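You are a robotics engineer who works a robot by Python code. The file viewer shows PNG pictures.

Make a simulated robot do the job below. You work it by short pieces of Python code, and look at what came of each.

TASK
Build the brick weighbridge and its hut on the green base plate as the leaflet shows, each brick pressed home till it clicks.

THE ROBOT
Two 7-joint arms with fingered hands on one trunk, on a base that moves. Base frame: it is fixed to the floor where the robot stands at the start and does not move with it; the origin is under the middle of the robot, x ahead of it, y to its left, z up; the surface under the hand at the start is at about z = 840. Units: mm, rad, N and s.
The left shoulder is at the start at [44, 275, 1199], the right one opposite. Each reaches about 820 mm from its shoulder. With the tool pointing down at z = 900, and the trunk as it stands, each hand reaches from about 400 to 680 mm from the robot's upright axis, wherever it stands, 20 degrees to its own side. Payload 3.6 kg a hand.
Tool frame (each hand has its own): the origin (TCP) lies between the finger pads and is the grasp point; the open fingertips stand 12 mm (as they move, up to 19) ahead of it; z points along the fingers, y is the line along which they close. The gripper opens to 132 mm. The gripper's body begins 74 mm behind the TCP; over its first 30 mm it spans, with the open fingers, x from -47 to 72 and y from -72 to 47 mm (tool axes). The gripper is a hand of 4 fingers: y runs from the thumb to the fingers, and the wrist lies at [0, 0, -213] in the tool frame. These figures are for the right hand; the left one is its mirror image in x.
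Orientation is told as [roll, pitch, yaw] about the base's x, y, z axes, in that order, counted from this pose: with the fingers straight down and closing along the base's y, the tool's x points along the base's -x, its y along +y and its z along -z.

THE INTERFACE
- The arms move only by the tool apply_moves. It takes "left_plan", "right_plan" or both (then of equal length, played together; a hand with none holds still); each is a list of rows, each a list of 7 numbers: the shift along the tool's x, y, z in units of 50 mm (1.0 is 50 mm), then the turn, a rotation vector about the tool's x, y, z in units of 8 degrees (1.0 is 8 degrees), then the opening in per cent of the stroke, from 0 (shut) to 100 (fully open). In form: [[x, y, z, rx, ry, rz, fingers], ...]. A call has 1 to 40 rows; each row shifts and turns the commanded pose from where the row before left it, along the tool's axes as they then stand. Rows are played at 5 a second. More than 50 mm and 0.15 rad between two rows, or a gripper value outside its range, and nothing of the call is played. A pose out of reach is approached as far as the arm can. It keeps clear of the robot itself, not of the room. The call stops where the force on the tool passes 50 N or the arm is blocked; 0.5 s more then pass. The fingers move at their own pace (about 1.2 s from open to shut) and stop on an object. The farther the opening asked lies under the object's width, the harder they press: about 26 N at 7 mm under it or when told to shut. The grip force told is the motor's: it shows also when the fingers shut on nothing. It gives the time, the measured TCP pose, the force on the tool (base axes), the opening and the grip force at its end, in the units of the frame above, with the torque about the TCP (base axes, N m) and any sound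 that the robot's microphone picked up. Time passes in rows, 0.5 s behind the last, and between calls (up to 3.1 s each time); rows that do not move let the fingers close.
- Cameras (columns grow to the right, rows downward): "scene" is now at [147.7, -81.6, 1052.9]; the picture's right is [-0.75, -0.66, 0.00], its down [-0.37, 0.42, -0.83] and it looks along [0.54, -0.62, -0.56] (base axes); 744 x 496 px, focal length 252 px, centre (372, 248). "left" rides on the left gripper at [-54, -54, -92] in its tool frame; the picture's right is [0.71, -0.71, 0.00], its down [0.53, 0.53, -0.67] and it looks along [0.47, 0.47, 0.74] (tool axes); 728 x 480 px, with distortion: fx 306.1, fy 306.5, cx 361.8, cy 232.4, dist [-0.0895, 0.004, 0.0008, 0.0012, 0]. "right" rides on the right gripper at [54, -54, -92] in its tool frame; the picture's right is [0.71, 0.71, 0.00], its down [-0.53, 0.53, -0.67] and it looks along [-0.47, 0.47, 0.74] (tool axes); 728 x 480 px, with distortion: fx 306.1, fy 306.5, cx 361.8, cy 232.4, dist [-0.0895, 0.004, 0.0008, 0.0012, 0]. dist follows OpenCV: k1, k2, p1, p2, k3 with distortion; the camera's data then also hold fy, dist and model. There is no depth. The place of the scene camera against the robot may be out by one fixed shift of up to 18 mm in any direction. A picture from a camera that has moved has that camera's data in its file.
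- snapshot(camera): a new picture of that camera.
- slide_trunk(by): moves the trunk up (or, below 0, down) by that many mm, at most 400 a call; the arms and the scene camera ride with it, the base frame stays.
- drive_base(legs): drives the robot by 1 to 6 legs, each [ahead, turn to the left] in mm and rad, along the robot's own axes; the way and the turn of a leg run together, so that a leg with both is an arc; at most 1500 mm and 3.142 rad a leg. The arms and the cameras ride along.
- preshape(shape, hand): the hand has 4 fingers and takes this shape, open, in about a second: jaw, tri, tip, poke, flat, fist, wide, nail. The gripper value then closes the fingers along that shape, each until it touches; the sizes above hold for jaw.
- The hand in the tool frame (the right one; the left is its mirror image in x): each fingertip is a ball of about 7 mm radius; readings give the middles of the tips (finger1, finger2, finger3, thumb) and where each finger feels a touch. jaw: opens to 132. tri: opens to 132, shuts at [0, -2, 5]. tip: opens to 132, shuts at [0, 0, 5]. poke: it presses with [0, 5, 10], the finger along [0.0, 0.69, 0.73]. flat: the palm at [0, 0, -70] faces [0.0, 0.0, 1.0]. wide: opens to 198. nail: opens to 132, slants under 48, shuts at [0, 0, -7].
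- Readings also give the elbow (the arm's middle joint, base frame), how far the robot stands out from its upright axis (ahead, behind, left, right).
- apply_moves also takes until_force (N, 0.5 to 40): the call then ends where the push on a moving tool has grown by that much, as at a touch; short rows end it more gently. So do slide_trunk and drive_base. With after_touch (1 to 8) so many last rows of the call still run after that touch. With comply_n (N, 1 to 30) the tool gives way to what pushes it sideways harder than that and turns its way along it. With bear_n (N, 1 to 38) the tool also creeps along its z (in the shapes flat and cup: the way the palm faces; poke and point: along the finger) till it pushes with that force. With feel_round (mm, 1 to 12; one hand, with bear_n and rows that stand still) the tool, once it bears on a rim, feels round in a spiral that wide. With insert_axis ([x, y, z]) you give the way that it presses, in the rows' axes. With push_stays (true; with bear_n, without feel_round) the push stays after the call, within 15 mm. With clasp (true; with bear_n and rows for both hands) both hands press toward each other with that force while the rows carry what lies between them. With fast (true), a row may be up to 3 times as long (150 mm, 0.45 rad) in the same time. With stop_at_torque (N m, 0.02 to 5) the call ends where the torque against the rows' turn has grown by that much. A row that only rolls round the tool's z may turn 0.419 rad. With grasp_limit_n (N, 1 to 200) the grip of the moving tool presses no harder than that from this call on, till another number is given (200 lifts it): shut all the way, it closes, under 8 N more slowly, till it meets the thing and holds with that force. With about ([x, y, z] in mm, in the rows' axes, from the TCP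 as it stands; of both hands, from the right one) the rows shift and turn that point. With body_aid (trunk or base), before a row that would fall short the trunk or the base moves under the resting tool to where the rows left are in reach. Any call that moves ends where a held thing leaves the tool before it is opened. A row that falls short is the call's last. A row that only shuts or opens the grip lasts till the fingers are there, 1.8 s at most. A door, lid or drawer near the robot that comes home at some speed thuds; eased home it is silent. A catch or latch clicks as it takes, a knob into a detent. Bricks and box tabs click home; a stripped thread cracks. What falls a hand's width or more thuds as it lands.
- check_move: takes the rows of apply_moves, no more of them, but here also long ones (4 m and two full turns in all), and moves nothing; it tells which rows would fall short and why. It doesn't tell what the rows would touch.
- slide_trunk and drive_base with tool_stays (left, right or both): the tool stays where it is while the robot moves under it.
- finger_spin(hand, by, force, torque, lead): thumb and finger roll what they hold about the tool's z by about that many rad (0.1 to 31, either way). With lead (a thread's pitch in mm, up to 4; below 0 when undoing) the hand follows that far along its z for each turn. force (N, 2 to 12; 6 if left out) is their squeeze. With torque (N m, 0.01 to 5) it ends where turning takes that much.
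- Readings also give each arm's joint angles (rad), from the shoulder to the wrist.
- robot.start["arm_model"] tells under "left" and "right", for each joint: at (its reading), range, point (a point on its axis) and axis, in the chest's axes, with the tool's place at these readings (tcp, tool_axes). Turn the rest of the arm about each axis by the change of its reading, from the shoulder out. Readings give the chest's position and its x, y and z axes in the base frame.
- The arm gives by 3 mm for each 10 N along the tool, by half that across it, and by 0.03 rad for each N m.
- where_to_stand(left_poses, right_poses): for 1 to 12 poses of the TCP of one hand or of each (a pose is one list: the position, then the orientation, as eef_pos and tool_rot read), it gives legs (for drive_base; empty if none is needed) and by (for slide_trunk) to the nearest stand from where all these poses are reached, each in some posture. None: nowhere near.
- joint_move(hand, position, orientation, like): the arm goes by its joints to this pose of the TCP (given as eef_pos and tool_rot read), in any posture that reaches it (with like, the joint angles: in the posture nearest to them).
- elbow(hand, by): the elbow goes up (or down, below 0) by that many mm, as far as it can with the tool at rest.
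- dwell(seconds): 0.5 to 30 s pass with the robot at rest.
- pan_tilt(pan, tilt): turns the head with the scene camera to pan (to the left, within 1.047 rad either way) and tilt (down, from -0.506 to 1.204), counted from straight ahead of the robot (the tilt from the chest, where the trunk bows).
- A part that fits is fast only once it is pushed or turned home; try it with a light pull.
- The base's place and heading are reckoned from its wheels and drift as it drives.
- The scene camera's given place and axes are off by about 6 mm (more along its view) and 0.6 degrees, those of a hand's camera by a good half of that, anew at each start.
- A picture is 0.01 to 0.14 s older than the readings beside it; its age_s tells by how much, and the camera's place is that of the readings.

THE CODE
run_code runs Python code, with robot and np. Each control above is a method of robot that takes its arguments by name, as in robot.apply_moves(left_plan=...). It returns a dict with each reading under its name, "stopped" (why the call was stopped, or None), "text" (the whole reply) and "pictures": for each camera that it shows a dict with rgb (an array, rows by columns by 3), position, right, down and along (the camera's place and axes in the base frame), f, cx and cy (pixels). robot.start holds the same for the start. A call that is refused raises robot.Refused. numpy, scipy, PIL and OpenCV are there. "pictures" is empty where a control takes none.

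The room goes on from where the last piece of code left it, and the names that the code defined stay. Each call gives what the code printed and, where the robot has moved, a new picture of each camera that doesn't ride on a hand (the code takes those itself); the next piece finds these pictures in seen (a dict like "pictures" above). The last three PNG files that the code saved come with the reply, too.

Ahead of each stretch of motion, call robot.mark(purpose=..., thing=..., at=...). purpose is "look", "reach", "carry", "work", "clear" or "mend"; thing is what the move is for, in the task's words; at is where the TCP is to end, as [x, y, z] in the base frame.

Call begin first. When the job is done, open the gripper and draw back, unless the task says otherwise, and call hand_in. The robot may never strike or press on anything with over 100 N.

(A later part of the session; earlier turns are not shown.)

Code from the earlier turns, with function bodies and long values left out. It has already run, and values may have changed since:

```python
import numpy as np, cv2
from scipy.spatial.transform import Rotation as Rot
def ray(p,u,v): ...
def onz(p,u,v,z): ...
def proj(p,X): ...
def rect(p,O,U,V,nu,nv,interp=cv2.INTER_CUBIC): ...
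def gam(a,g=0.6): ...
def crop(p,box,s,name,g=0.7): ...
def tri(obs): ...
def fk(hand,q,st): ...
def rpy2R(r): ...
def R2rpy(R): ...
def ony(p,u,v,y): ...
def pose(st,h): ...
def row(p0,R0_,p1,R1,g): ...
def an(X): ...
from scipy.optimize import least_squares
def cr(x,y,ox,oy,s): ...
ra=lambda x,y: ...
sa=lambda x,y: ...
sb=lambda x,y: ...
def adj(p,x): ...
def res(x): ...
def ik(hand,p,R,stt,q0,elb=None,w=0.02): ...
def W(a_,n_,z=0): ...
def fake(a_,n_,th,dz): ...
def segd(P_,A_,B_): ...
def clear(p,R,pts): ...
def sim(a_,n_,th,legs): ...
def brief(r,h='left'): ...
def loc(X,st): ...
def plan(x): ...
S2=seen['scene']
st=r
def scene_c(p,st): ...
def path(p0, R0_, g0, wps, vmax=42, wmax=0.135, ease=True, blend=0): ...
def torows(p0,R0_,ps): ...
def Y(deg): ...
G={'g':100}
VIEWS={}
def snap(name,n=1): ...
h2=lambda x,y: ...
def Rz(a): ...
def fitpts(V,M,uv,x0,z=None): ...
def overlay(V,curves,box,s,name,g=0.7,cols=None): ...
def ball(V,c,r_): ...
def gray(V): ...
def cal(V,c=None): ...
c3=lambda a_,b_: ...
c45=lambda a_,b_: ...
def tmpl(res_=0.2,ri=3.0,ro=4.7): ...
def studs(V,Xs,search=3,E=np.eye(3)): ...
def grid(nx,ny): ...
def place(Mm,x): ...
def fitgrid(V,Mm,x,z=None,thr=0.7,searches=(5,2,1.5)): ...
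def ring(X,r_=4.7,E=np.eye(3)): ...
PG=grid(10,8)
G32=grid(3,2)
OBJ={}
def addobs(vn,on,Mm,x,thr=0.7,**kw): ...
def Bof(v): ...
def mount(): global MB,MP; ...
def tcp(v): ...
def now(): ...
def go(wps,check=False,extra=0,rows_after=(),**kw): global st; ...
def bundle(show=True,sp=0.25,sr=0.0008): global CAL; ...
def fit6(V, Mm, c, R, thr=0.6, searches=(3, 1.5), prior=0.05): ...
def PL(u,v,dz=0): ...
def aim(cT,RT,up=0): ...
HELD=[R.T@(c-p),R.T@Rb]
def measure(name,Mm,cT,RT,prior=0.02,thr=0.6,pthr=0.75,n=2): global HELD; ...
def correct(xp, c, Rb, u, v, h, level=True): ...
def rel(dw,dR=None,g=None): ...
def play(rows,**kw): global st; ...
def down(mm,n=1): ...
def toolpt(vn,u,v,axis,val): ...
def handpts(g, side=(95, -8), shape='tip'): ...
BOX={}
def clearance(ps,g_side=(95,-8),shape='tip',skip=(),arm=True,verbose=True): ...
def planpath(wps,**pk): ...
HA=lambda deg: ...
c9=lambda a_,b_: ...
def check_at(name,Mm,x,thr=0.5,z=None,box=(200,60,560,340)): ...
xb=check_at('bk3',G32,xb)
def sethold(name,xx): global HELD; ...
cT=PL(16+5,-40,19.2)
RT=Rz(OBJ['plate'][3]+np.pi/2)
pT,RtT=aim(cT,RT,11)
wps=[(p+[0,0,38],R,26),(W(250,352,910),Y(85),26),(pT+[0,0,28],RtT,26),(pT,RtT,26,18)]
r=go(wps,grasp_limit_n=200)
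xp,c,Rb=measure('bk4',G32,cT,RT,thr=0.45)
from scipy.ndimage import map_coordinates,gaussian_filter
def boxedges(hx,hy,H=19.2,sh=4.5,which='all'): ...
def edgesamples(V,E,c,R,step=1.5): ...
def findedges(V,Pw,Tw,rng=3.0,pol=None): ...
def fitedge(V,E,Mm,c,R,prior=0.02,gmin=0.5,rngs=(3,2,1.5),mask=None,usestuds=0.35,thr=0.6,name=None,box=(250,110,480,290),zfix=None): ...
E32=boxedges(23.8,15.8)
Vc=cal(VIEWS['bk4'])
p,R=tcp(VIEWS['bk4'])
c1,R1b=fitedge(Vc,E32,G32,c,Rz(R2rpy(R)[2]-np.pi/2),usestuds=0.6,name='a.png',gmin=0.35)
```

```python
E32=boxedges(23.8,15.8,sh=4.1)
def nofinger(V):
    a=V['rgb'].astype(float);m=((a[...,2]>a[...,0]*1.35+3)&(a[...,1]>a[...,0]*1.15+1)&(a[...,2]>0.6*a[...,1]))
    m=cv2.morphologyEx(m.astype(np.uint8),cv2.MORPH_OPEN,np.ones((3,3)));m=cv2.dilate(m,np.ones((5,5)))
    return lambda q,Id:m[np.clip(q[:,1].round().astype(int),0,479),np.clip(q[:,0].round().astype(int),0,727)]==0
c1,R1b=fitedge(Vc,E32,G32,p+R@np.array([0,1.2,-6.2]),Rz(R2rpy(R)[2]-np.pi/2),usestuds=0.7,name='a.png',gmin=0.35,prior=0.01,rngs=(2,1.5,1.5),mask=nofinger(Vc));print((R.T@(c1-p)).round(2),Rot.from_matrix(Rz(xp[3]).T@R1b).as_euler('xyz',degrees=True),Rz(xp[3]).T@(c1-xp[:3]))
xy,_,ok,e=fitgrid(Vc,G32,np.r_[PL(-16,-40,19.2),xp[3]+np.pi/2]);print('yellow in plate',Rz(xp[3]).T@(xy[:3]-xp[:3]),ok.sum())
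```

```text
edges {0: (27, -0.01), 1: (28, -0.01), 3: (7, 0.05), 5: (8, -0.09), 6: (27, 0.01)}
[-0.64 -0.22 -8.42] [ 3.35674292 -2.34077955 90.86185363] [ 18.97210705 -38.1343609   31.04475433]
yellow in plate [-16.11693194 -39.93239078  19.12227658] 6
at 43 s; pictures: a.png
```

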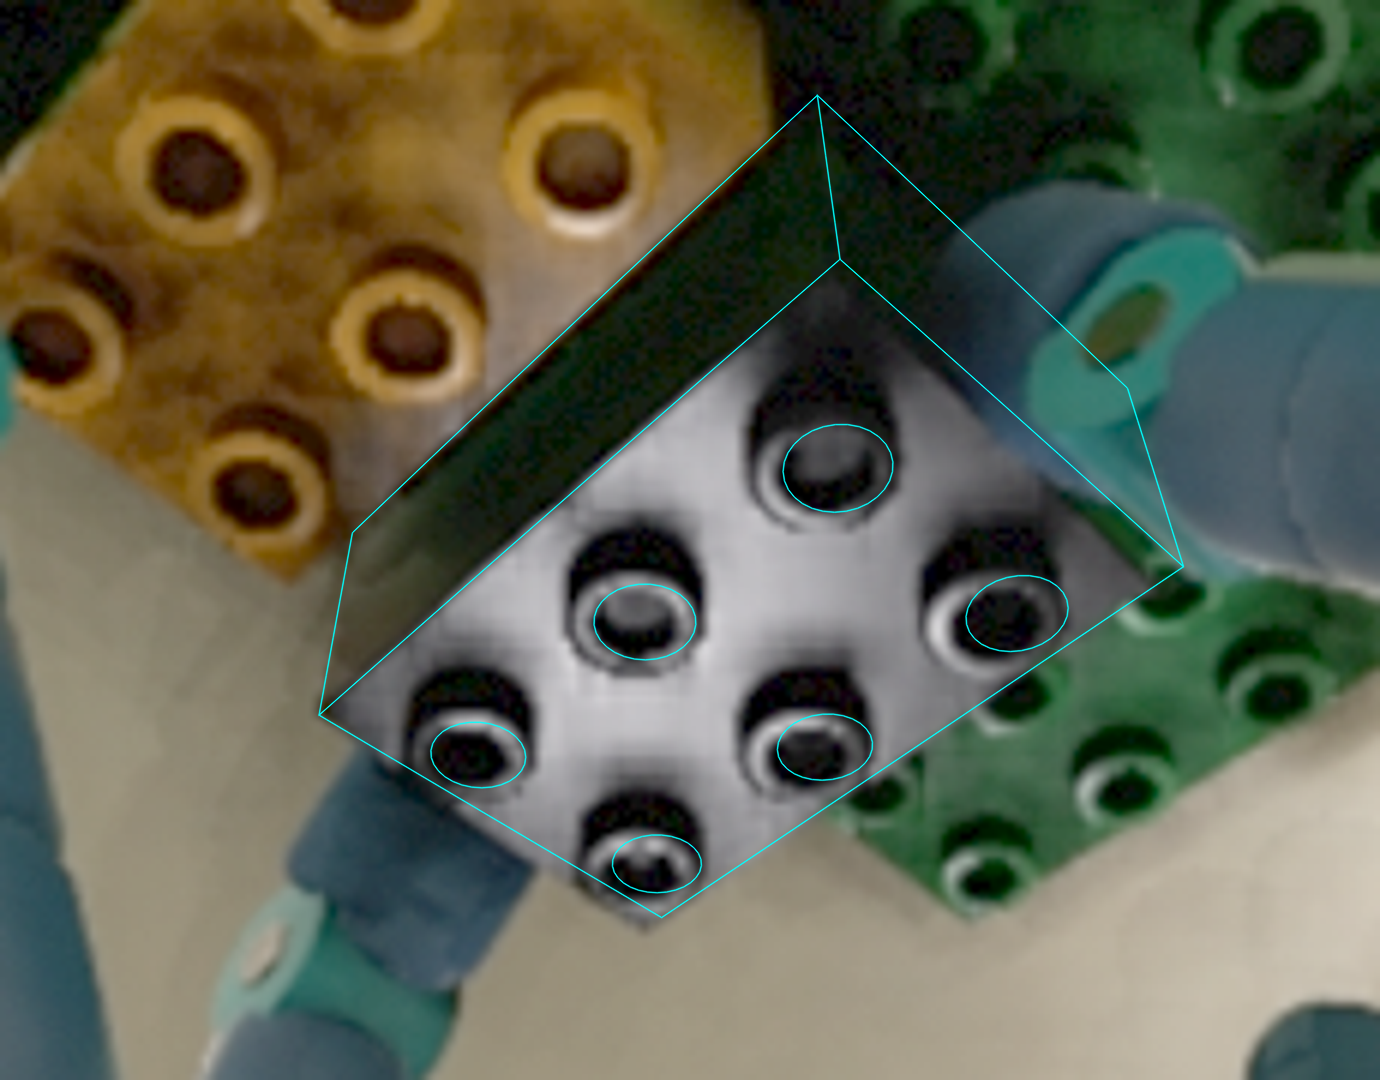

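```python
def fitmix(V,E,c,R,pts,edges,name='a.png',box=(250,110,480,290),Mm=None,prior=(0.05,0.05),s=6,gmin=0.3,wpt=0.4):
    # pts: (object point, pixel) picked by eye; edges: numbers of the model's edges to follow
    X=np.array([q[0] for q in pts],float);U=np.array([q[1] for q in pts],float);R00=R.copy()
    for it,rg in enumerate((None,1.5,1.2)):
        if rg and edges:
            Pp,Tt,Id=edgesamples(V,E,c,R);q,n_,g_=findedges(V,Pp@R.T+c,Tt@R.T,rg);ok=(g_>gmin)&np.isin(Id,edges)
        def f(y):
            R2_=R@Rot.from_rotvec(y[3:]).as_matrix();out=[(proj(V,X@R2_.T+c+y[:3])-U).ravel()/wpt,Rot.from_matrix(R00.T@R2_).as_rotvec()[:2]/np.array(prior)]
            if rg and edges:out.append(((proj(V,Pp[ok]@R2_.T+c+y[:3])-q[ok])*n_[ok]).sum(1)/0.8)
            return np.concatenate(out)
        s_=least_squares(f,np.zeros(6),loss='soft_l1');c=c+s_.x[:3];R=R@Rot.from_rotvec(s_.x[3:]).as_matrix()
    print('  pts',np.linalg.norm(proj(V,X@R.T+c)-U,axis=1).round(2))
    Id=edgesamples(V,E,c,R)[2]
    overlay(V,[np.linspace(a_,b_,6)@R.T+c for k,(a_,b_,_) in enumerate(E) if k in Id]+[ring(X_,3.1,R) for X_ in (Mm@R.T+c)],box,s,name,0.5)
    return c,R
c6=lambda a_,b_:cr(a_,b_,250,110,6)
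print([(tuple(m[:2]),((proj(Vc,R1b@m+c1)-[250,110])*6).round()) for m in G32])
pts=[((16,8,0),c6(821,477)),((0,8,0),c6(634,625)),((-16,8,0),c6(467,762)),((16,-8,0),c6(995,630)),((0,-8,0),c6(806,762)),((-16,-8,0),c6(640,879)),((-23.8,15.8,-4.1),c6(320,715)),((-23.8,-15.8,-4.1),c6(645,935)),((23.8,-15.8,-4.1),c6(1149,587))]
c1,R1b=fitmix(Vc,E32,c1,Rz(R2rpy(R)[2]-np.pi/2),pts,[0,1,6],Mm=G32,prior=(0.1,0.02))
print((R.T@(c1-p)).round(2),Rot.from_matrix(Rz(xp[3]).T@R1b).as_euler('xyz',degrees=True),Rz(xp[3]).T@(c1-xp[:3]),'bottom',Rz(xp[3]).T@(c1-R1b[:,2]*23.3-xp[:3]))
```

```text
[((np.float64(-16.0), np.float64(-8.0)), array([654., 861.])), ((np.float64(-16.0), np.float64(8.0)), array([475., 753.])), ((np.float64(0.0), np.float64(-8.0)), array([822., 745.])), ((np.float64(0.0), np.float64(8.0)), array([642., 620.])), ((np.float64(16.0), np.float64(-8.0)), array([1014.,  611.])), ((np.float64(16.0), np.float64(8.0)), array([835., 466.]))]
  pts [0.1  0.32 0.64 0.87 0.73 0.79 1.07 0.38 0.65]
[ 0.72  2.44 -5.81] [ 0.57779768 -0.28634178 89.78688769] [ 20.29606774 -40.80958828  28.42844289] bottom [ 20.06153824 -40.6922773    5.1299186 ]
at 43 s; pictures: a.png
```

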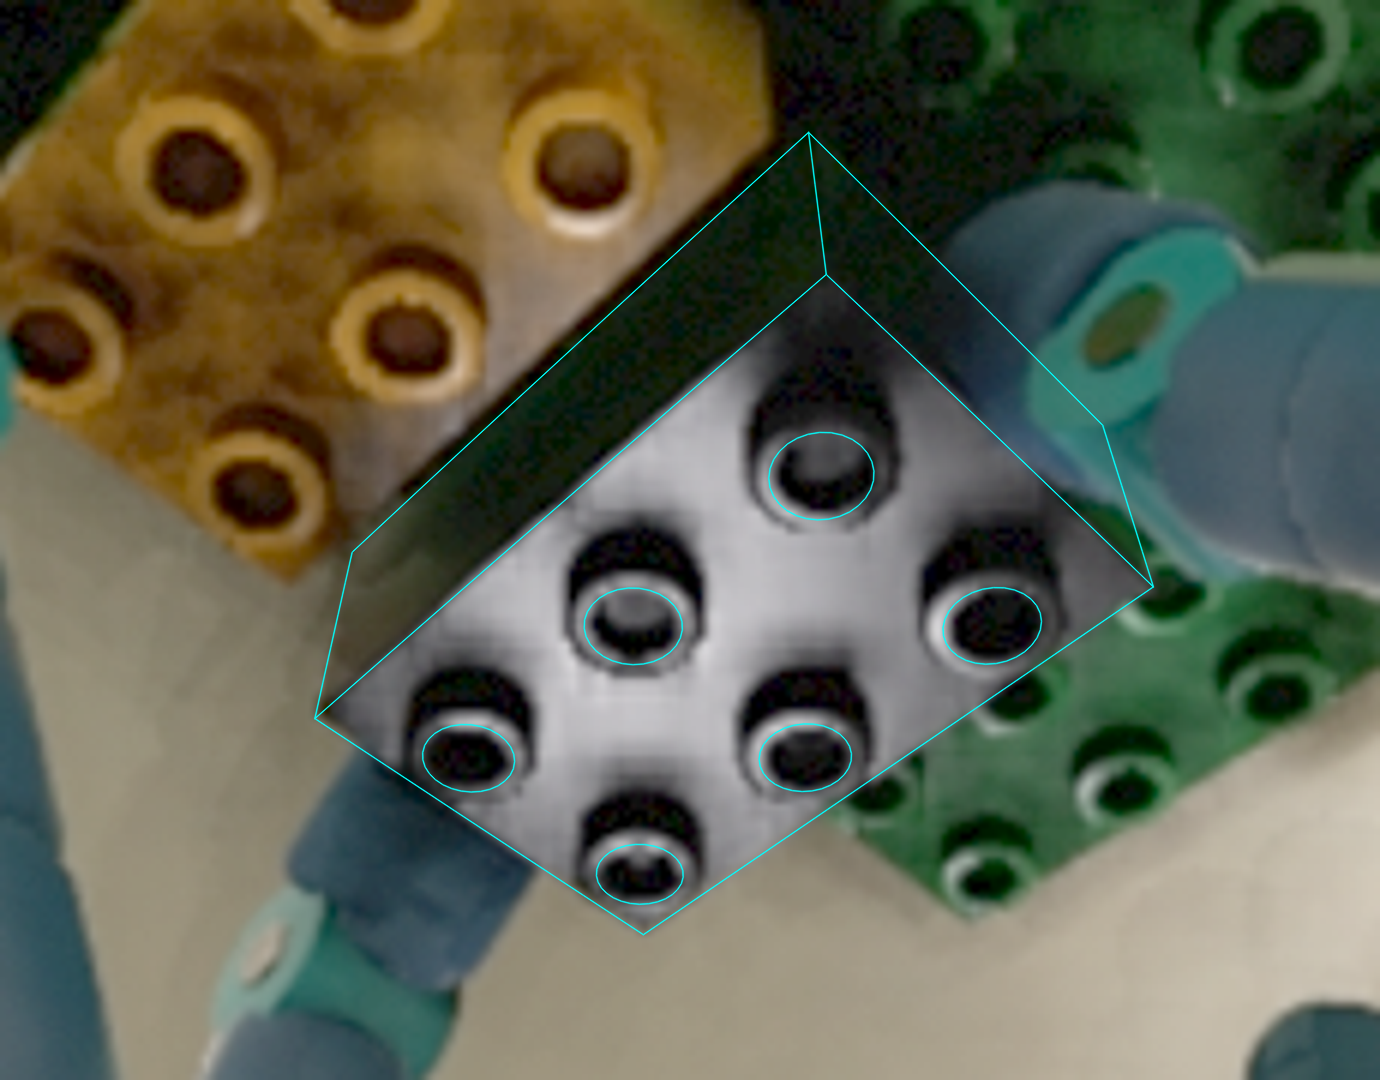

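```python
def shift_plate(du,dv,dz,dyaw=0,xp_=None):
    xp_=OBJ['plate'] if xp_ is None else xp_
    return rel(Rz(xp_[3])@np.array([du,dv,dz]),Rz(np.radians(dyaw)))
robot.mark(purpose='carry',thing='black 2x3 brick',at=[467,-267,863])
r=play([shift_plate(-3.4,-0.1,-4.6,0.15)])
V=snap('bk5',2);Vc=cal(V);p,R=tcp(V)
xp,uv,okP,e=fitgrid(Vc,PG,OBJ['plate'],thr=0.75,searches=(3,1.5))
c=p+R@np.array([0,1.5,-7.0]);print(xp,Rz(xp[3]).T@(c-xp[:3]),np.degrees(R2rpy(R)[2]-xp[3])%90)
Rb=Rz(R2rpy(R)[2]-np.pi/2)
overlay(Vc,[np.linspace(a_,b_,6)@Rb.T+c for k,(a_,b_,_) in enumerate(E32) if k in(0,1,2,3,5,6,9)]+[ring(X_,3.1) for X_ in G32@Rb.T+c],(250,110,480,290),6,'a.png',0.5)
```

```text
t 43.5 stop None pos [465.7, -268.4, 870.1] rot [-0.001, -0.007, 0.925] F [-0.9, -0.1, 0.3] T [-0.04, -0.01, 0.02] open 43.2 grip 25.6
  q [1.012, 1.347, -1.826, 1.941, -1.988, 0.768, 1.309] elbow [  24.  210. 1298.] tcp [214. 235. 870.]
  > left_touch: [-, [0.2, 25.0, 4.4], -, [0.5, -22.5, 3.9]]
  > left joints allow a turn about the tool's z of: [4.712, -1.745]
[ 508.32851031 -277.12784282  851.26070076   -2.21053034] [ 16.49909277 -39.95809623  24.89473937] 89.55097707072184
at 44 s; pictures: scene, a.png
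```

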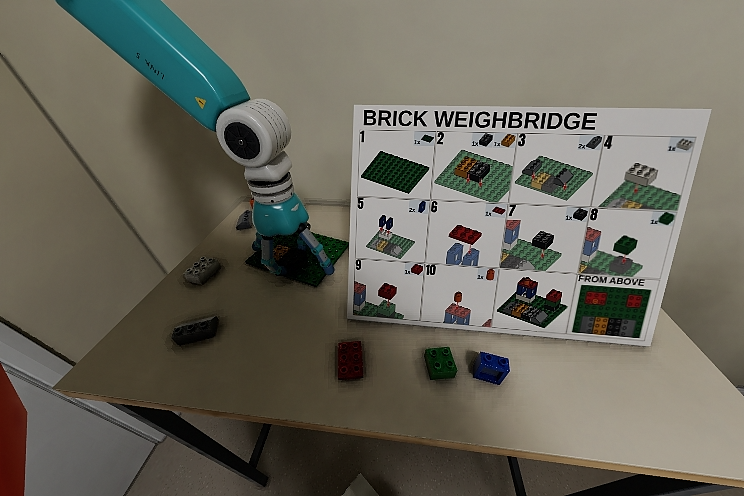

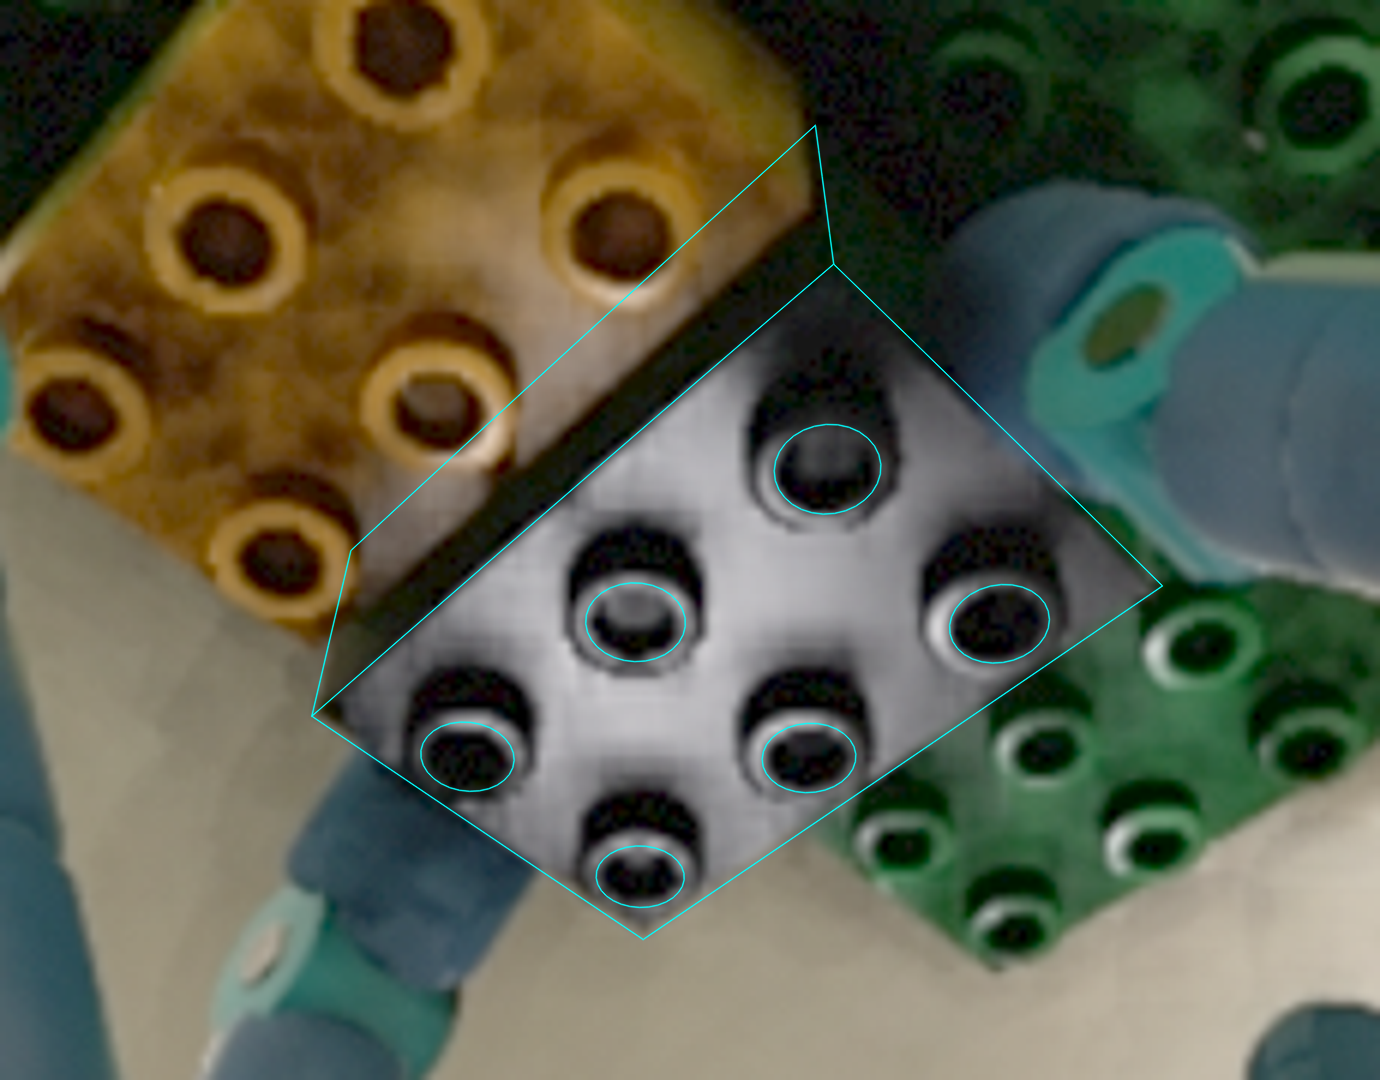

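```python
robot.mark(purpose='work',thing='black 2x3 brick',at=[466,-268,864])
r=play([shift_plate(-0.6,0.3,-0.5,0.3)]+down(1.5,10),until_force=17)
V=snap('bk6',2);Vc=cal(V);p,R=tcp(V)
xp,uv,okP,e=fitgrid(Vc,PG,OBJ['plate'],thr=0.75,searches=(3,1.5))
xx,uv,ok,e=fitgrid(Vc,G32,np.r_[xp[:3]+Rz(xp[3])@[16,-40,19.2],xp[3]+np.pi/2],thr=0.45,searches=(2,1.5));print(xp,Rz(xp[3]).T@(xx[:3]-xp[:3]),e.round(2))
c=xp[:3]+Rz(xp[3])@[16,-40,19.2];Rb=Rz(xp[3]+np.pi/2)
overlay(Vc,[np.linspace(a_,b_,6)@Rb.T+c for k,(a_,b_,_) in enumerate(E32) if k in(0,3,6,9)]+[ring(X_,3.1) for X_ in G32@Rb.T+c],(250,110,480,290),6,'a.png',0.5)
```

```text
t 46.3 stop stopped in row 11 (left hand): the force on the tool changed by as much as was asked; the commanded pose now lies on the row's line, as far along as the tool got pos [465.9, -268.9, 862.5] rot [-0.003, -0.005, 0.932] F [-0.5, 1.5, 5.8] T [0.03, 0.02, -0.01] open 44.3 grip 26.3
  q [0.995, 1.333, -1.819, 1.918, -1.988, 0.763, 1.309] elbow [  24.  211. 1293.] tcp [214. 235. 862.]
  > left_touch: [-, [-0.1, 24.2, 4.1], -, [0.6, -22.4, 4.0]]
  > left joints allow a turn about the tool's z of: [4.712, -1.745]
  > heard: click
  > stopped in row 11 (left hand): the force on the tool changed by as much as was asked; the commanded pose now lies on the row's line, as far along as the tool got
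[ 507.73217239 -278.79185015  851.15640063   -2.20830994] [ 15.45954391 -39.28551463  20.60711685] [0.71 0.74 0.52 1.67 0.55 1.1 ]
at 46 s; pictures: scene, a.png
```

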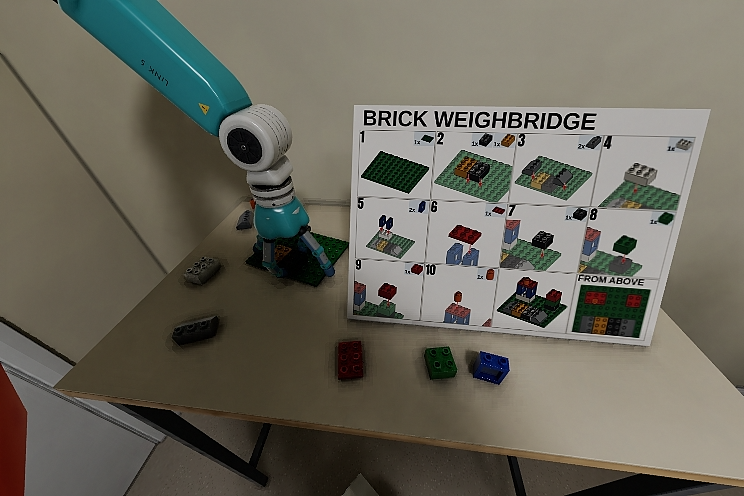

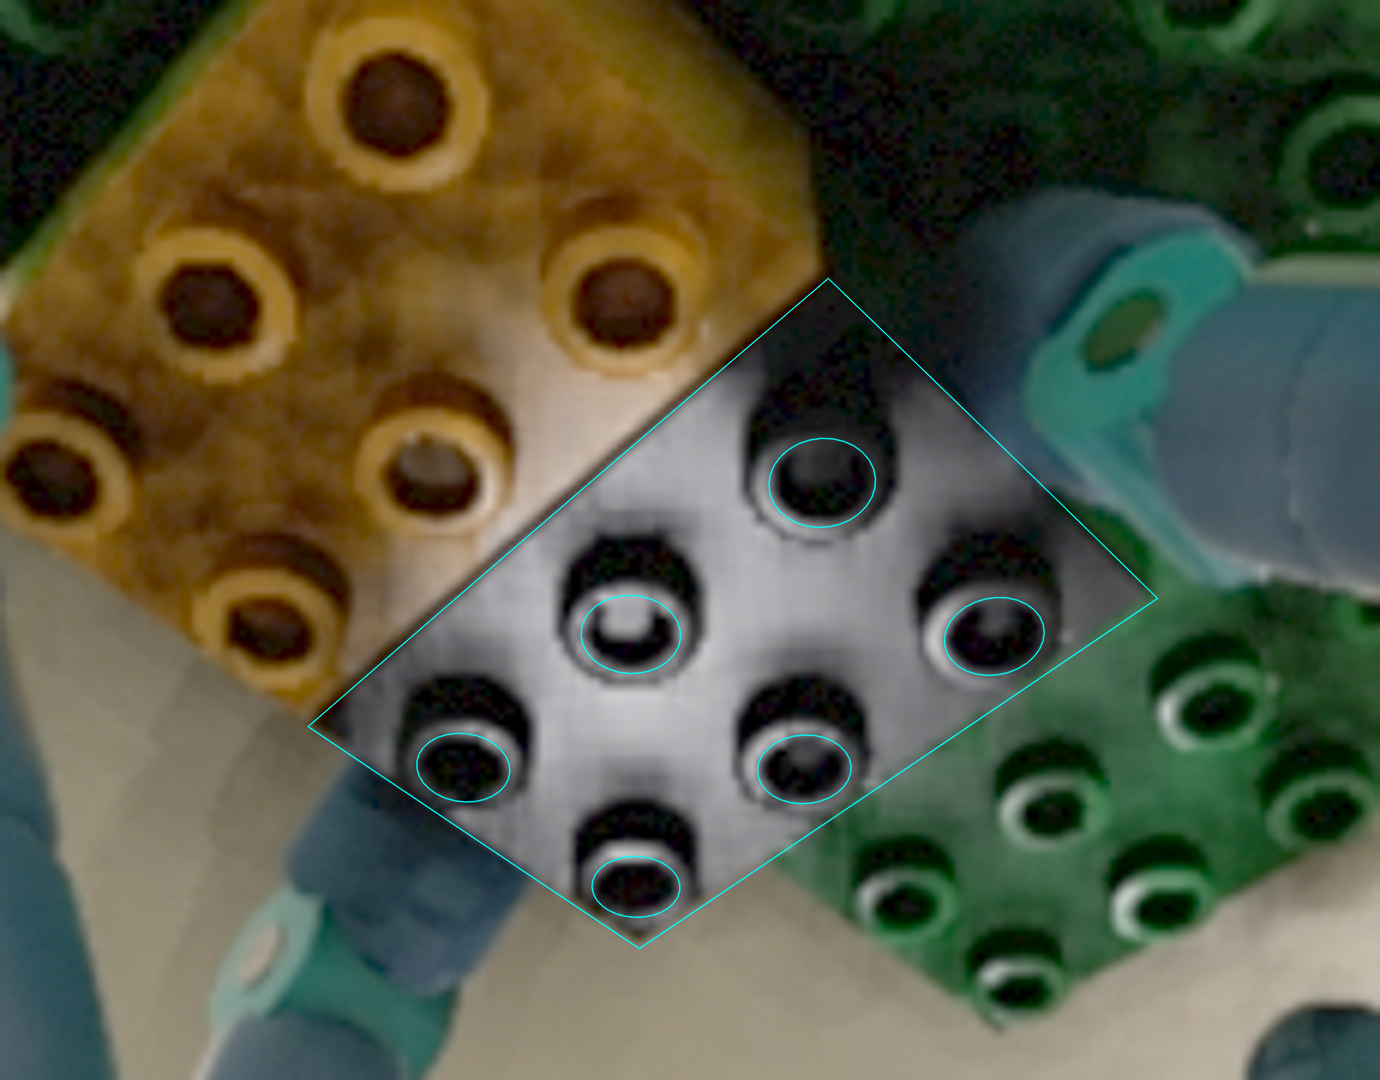

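```python
BOX['black']=(PL(16,-40),OBJ['plate'][3],16,24,870)
G31=grid(3,1)
def slopeedges(lip=3.0,hx=23.8,sh=4.1,H=19.2,y1=7.8,y0=-23.8,yk=-8):
    t=-sh;b=t-H;ns=np.array([0,-(H-lip),(yk-y0)]);ns=tuple(ns/np.linalg.norm(ns));U=(0,0,1);E=[]
    E+=[([-hx,y1,t],[hx,y1,t],[U]),([-hx,y1,b],[hx,y1,b],[(0,1,0)]),([-hx,yk,t],[hx,yk,t],[U]),([-hx,y0,b+lip],[hx,y0,b+lip],[ns,(0,-1,0)]),([-hx,y0,b],[hx,y0,b],[(0,-1,0)])]
    for s in(1,-1):
        n_=(s,0,0);X=s*hx
        E+=[([X,y1,t],[X,yk,t],[U]),([X,yk,t],[X,y0,b+lip],[ns,n_]),([X,y1,t],[X,y1,b],[n_,(0,1,0)]),([X,y1,b],[X,y0,b],[n_])]
    return E
ES=slopeedges()
Vc=cal(VIEWS['bk4']);c28=lambda a_,b_:cr(a_,b_,100,0,2.8)
print([an(onz(Vc,*c28(*q),863.3)) for q in [(32,849),(92,855),(155,861)]])
X=np.array([onz(Vc,*c28(*q),863.3) for q in [(32,849),(92,855),(155,861)]])
d=X[2]-X[0];xs=np.r_[X.mean(0),np.arctan2(d[1],d[0])]
if (Rz(xs[3])[:,1]@[-1,0,0])<0:xs[3]+=np.pi
xs,uv,ok,e=fitgrid(Vc,G31,xs,z=863.3,thr=0.4,searches=(3,1.5));print(xs,np.degrees(xs[3]),ok,e)
c,Rb=fitedge(Vc,ES,G31,xs[:3],Rz(xs[3]),prior=0.001,zfix=863.3,thr=0.4,name='a.png',box=(60,220,220,340),gmin=0.3);print(an(c),Rot.from_matrix(Rb).as_euler('xyz',degrees=True))
Vc3=cal(VIEWS['or3']);c3_,Rb3=fitedge(Vc3,ES,G31,c,Rb,prior=0.001,zfix=863.3,thr=0.4,name='b.png',box=(280,260,400,360),gmin=0.3);print(an(c3_),Rot.from_matrix(Rb3).as_euler('xyz',degrees=True))
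```

```text
[array([109.,  81., 863.]), array([123.,  87., 863.]), array([137.,  94., 863.])]
[ 360.3762702  -130.47145299  863.3           1.62794064] 93.2741278127329 [False False False] [0. 0. 0.]
  edges {0: (14, 0.2), 3: (30, -0.2), 4: (10, 0.54), 5: (8, -0.2), 6: (12, -0.53), 9: (9, 0.6), 10: (6, 0.16), 11: (6, -0.73), 12: (9, 0.18)}
[121.  86. 863.] [ 0.01073948  0.031213   93.66151122]
  edges {0: (24, -0.38), 2: (30, 0.32), 3: (29, -0.41), 4: (28, 0.32), 5: (8, 0.63), 6: (7, -0.11), 9: (8, -0.45), 10: (10, 0.68), 11: (11, 0.09), 12: (20, -0.02)}
[121.  83. 863.] [ 0.00433856  0.0318954  94.01394139]
at 46 s; pictures: a.png, b.png
```

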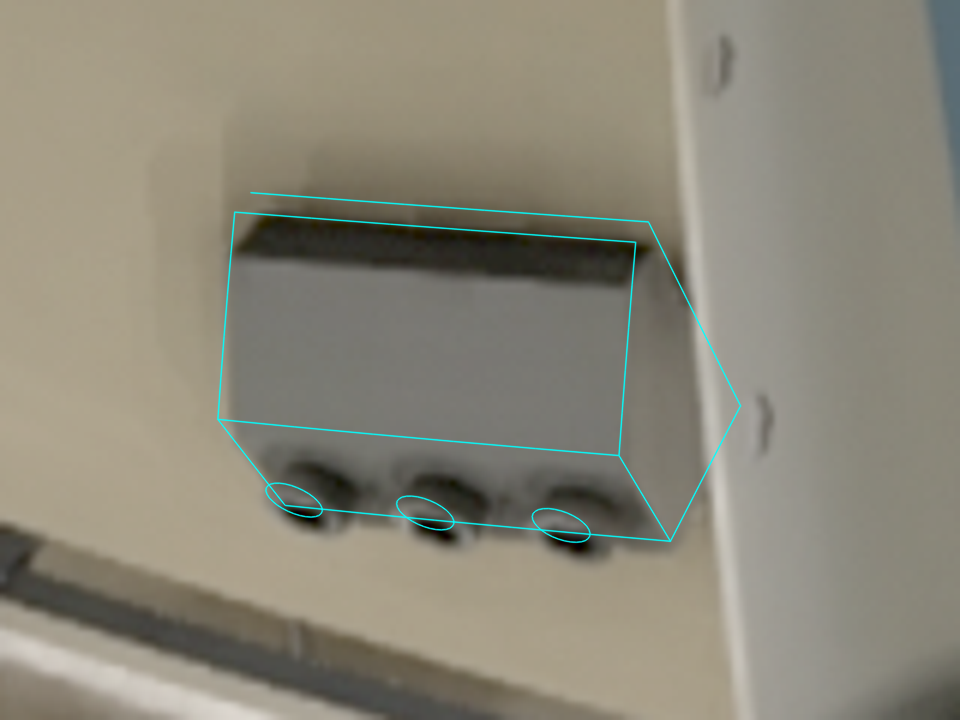

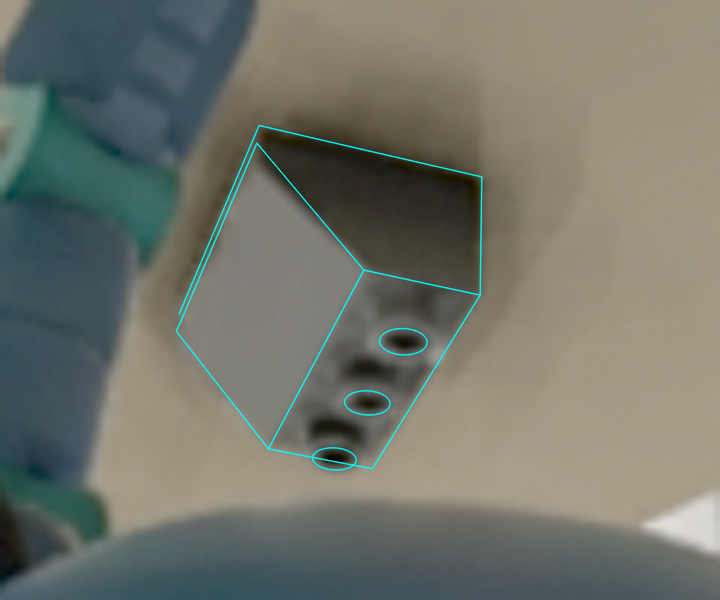

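```python
ES=slopeedges(lip=5.5)
def lean(R,h,deg):
    h=np.array(h,float);ax=np.cross(h,[0,0,1]);return Rot.from_rotvec(ax/np.linalg.norm(ax)*np.radians(deg)).as_matrix()@R
def slopegrip(xs,yawoff,tilt,hgt=14.5):
    h=Rz(xs[3])[:,1];R=lean(Y(np.degrees(xs[3])+yawoff),h,tilt)
    pin=np.array([xs[0],xs[1],840+hgt])-5*h;return pin-4.7*R[:,2],R
xs=np.r_[W(121,84,863.3),np.radians(93.9)]
pG,RG=slopegrip(xs,-90,7)
BOX['slopeN']=(xs[:3]-8*Rz(xs[3])[:,1],xs[3],24,16,864)
robot.mark(purpose='clear',thing='black 2x3 brick',at=[466,-268,900])
r=play([[0,0,-1.2/50,0,0,0,G['g']],[0,0,0,0,0,0,48]])
p,R=now()
robot.mark(purpose='reach',thing='grey slope for the right side',at=pG.round().tolist())
wps=[(p+[0,0,36],R,54),(pG+[0,0,42],RG,56)]
clearance(planpath(wps+[(pG,RG,56)]));r=go(wps)
V=snap('sn1',2);crop(V,(0,0,728,480),2,'l.png',0.7)
```

```text
t 47.9 stop None pos [466.3, -268.6, 861.7] rot [-0.001, -0.005, 0.932] F [0.0, 0.1, 0.2] T [0.0, -0.02, 0.01] open 64.4 grip 0.1
  q [0.993, 1.333, -1.819, 1.92, -1.995, 0.763, 1.316] elbow [  25.  211. 1294.] tcp [214. 236. 862.]
  > left joints allow a turn about the tool's z of: [4.712, -1.745]
{'leaflet': (30.1, 1), 'table': (7.2, 9), 'black': (8.2, 0), 'white': (2.9, 9), 'slopeN': (12.5, 9), 'yellow': (16.6, 0), 'plate': (18.2, 0), '-ik': (-0.0, 9)} q [ 0.81  1.55 -2.02  2.25 -2.49  0.58  0.76] elbow [ -42.  167. 1312.]
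t 50.2 stop None pos [363.7, -125.7, 900.9] rot [-0.004, 0.125, 0.067] F [-1.0, 1.0, 0.0] T [0.0, 0.02, -0.03] open 72.7 grip 0.0
  q [0.866, 1.695, -2.012, 2.375, -2.375, 0.623, 0.634] elbow [ -63.  148. 1348.] tcp [117.  89. 901.]
  > left joints allow a turn about the tool's z of: [3.84, -2.443]
  tcp [ 362.36 -126.44  901.54] err [-1.34  0.77  0.37] [-0.0025  0.0034 -0.0001] rows 9
at 50 s; pictures: scene, l.png
```

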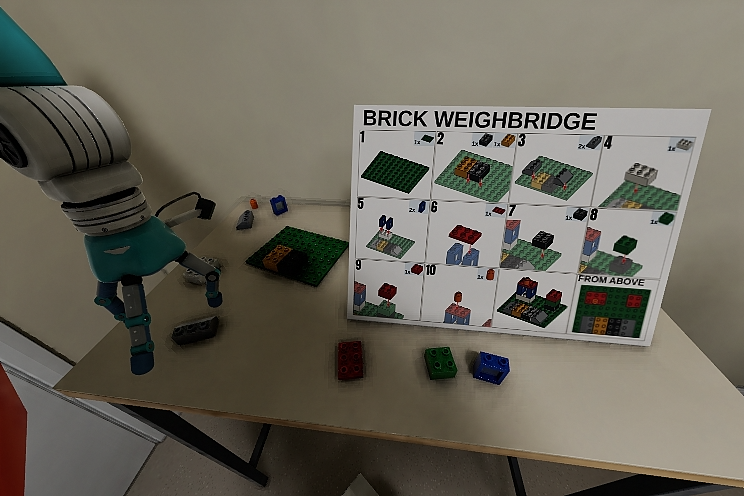

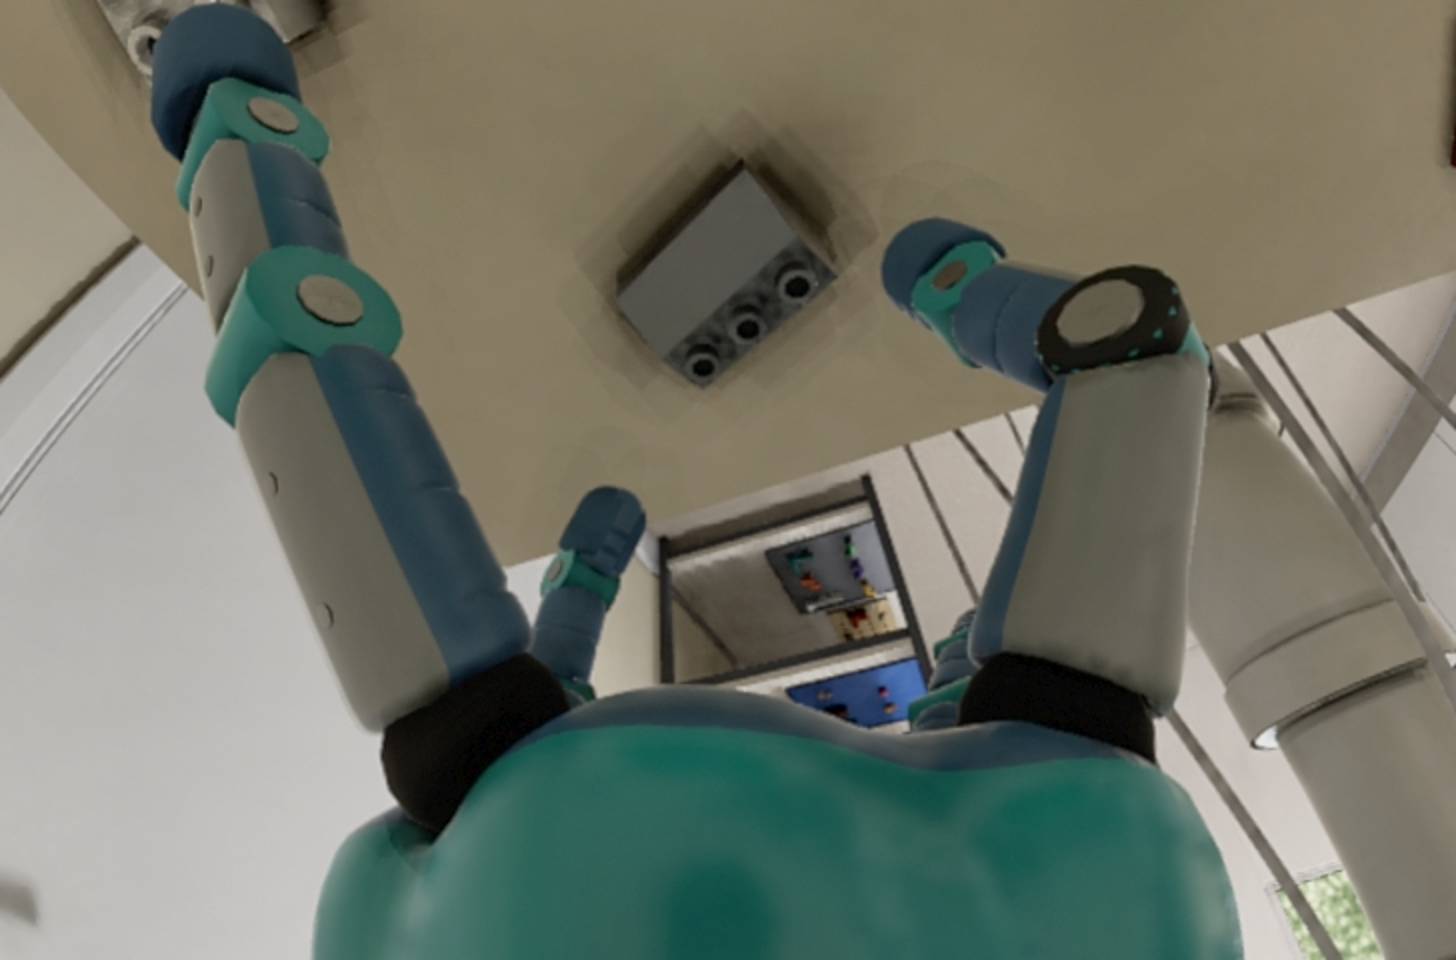

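```python
Vc=cal(V);print(st['left_fingertips'])
xs1,uv,ok,e=fitgrid(Vc,G31,xs,z=863.3,thr=0.5);print(xs1,np.degrees(xs1[3]),ok,e)
c,Rb=fitedge(Vc,ES,G31,xs1[:3],Rz(xs1[3]),prior=0.001,thr=0.5,name='a.png',box=(290,60,440,210),gmin=0.3);print(c,an(c),Rot.from_matrix(Rb).as_euler('xyz',degrees=True))
print('white stud',an(onz(Vc,*h2(148,45),863.3)),'corners',[an(onz(Vc,*h2(*q),z)) for q,z in [((319,27),840),((285,42),859),((142,76),859)]])
V6=cal(VIEWS['or6']);print('from or6',[an(onz(V6,*c28(*q),z)) for q,z in [((103,300),840),((0,235),840),((52,510),840)]])
crop(V,(30,0,200,70),8,'b.png',0.8)
Sx=seen['scene'];print([an(onz(scene_c(S2,st),*q,859))-[6,8,0] for q in [(182,271),(203,255),(219,259),(198,276)]])
```

```text
[[-96.2, 0.6, -9.4], [0.6, 42.5, 4.4], [91.9, 0.5, -5.7], [0.6, -43.2, 4.9]]
[ 356.31293106 -127.55385008  863.30032813    1.63500952] 93.6791447014047 [ True  True  True] [0.08600294 0.05764896 0.0500369 ]
  edges {0: (29, -0.31), 2: (30, -0.0), 3: (30, 0.31), 4: (17, -0.59), 5: (9, 0.21), 6: (10, 0.64), 9: (9, -0.21), 10: (13, -0.1), 11: (8, 0.06), 12: (18, -0.1)}
[ 355.69028715 -127.12726893  862.22875361] [122.  82. 862.] [-0.01165209 -0.01786317 93.49947004]
white stud [ 42. 188. 863.] corners [array([ 61., 175., 840.]), array([ 63., 175., 859.]), array([ 33., 185., 859.])]
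from or6 [array([ 72., 221., 840.]), array([ 54., 224., 840.]), array([ 65., 172., 840.])]
[array([ 38., 188., 859.]), array([ 47., 231., 859.]), array([ 83., 224., 859.]), array([ 73., 179., 859.])]
at 50 s; pictures: a.png, b.png
```

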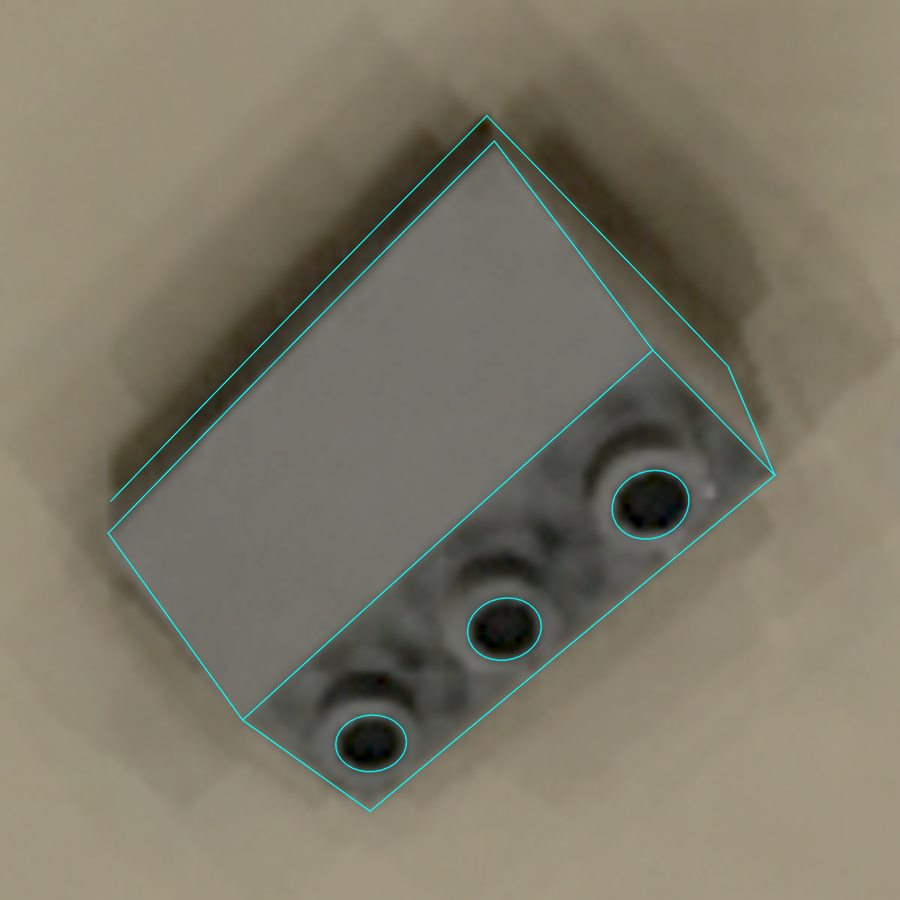

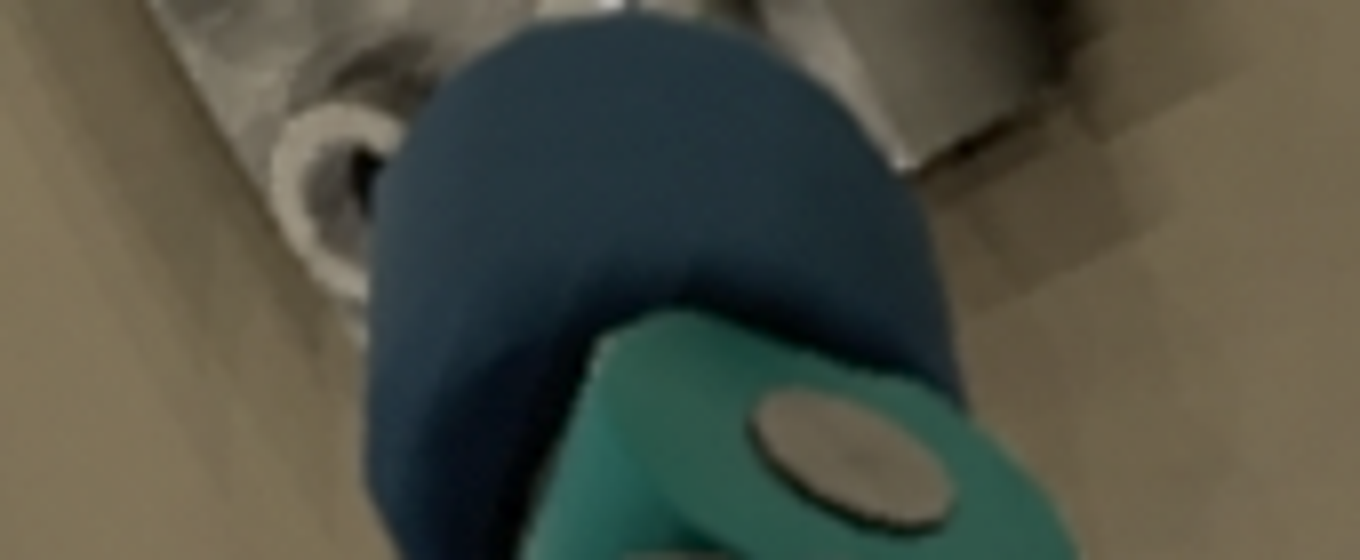

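```python
BOX['white']=(W(52,201),HA(11),24,16,864)
xs=np.r_[356.0,-127.3,863.3,np.radians(93.55)]
pG,RG=slopegrip(xs,-90,7)
wps=[(pG,RG,56,18)];clearance(planpath(wps),(96,-9));r=go(wps)
def fitslope(name,c0,R0b,prior=0.002,box=(250,100,490,300),mask=True):
    V=snap(name,2);Vc=cal(V);p,R=tcp(V)
    c1,R1,ok,e=fit6(Vc,G31,c0,R0b,thr=0.5,searches=(4,2),prior=0.001)
    c,Rb=fitedge(Vc,ES,G31,c1,R1,prior=prior,thr=0.5,name='a.png',box=box,gmin=0.3,mask=nofinger(Vc) if mask else None,rngs=(2,1.5,1.5))
    print('slope',c.round(2),Rot.from_matrix(Rb).as_euler('xyz',degrees=True).round(2),'in tool',(R.T@(c-p)).round(2),'studs only',(R.T@(c1-p)).round(2),ok.sum(),'pinch',(Rb.T@(p+4.7*R[:,2]-c)).round(2))
    return c,Rb
c,Rb=fitslope('sn2',xs[:3],Rz(xs[3]))
```

```text
{'table': (7.2, 3), 'white': (7.5, 2), 'slopeN': (12.0, 2), '-ik': (-0.0, 3)} q [ 0.78  1.55 -1.99  2.25 -2.49  0.59  0.75] elbow [ -44.  165. 1310.]
t 51.4 stop None pos [362.8, -125.6, 858.6] rot [0.001, 0.128, 0.058] F [-0.1, -1.0, 0.3] T [0.03, 0.01, 0.01] open 72.7 grip 0.1
  q [0.777, 1.552, -2.0, 2.25, -2.491, 0.583, 0.745] elbow [ -43.  165. 1313.] tcp [118.  88. 859.]
  > left joints allow a turn about the tool's z of: [4.189, -2.443]
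  tcp [ 362.93 -125.88  859.57] err [1.37 1.08 0.41] [ 0.0012  0.0028 -0.0005] rows 4
  edges {0: (22, -0.08), 2: (30, -0.11), 3: (30, 0.91), 4: (29, -0.11), 5: (6, 0.02), 6: (8, 0.7), 9: (9, -0.07), 10: (13, 0.02), 11: (10, -0.13), 12: (20, -0.03)}
slope [ 357.64 -126.97  862.65] [-1.35  0.05 93.67] in tool [ 5.69 -0.76 -2.39] studs only [ 4.67 -1.42 -3.97] 3 pinch [ 0.77 -4.58 -7.85]
at 51 s; pictures: scene, a.png
```

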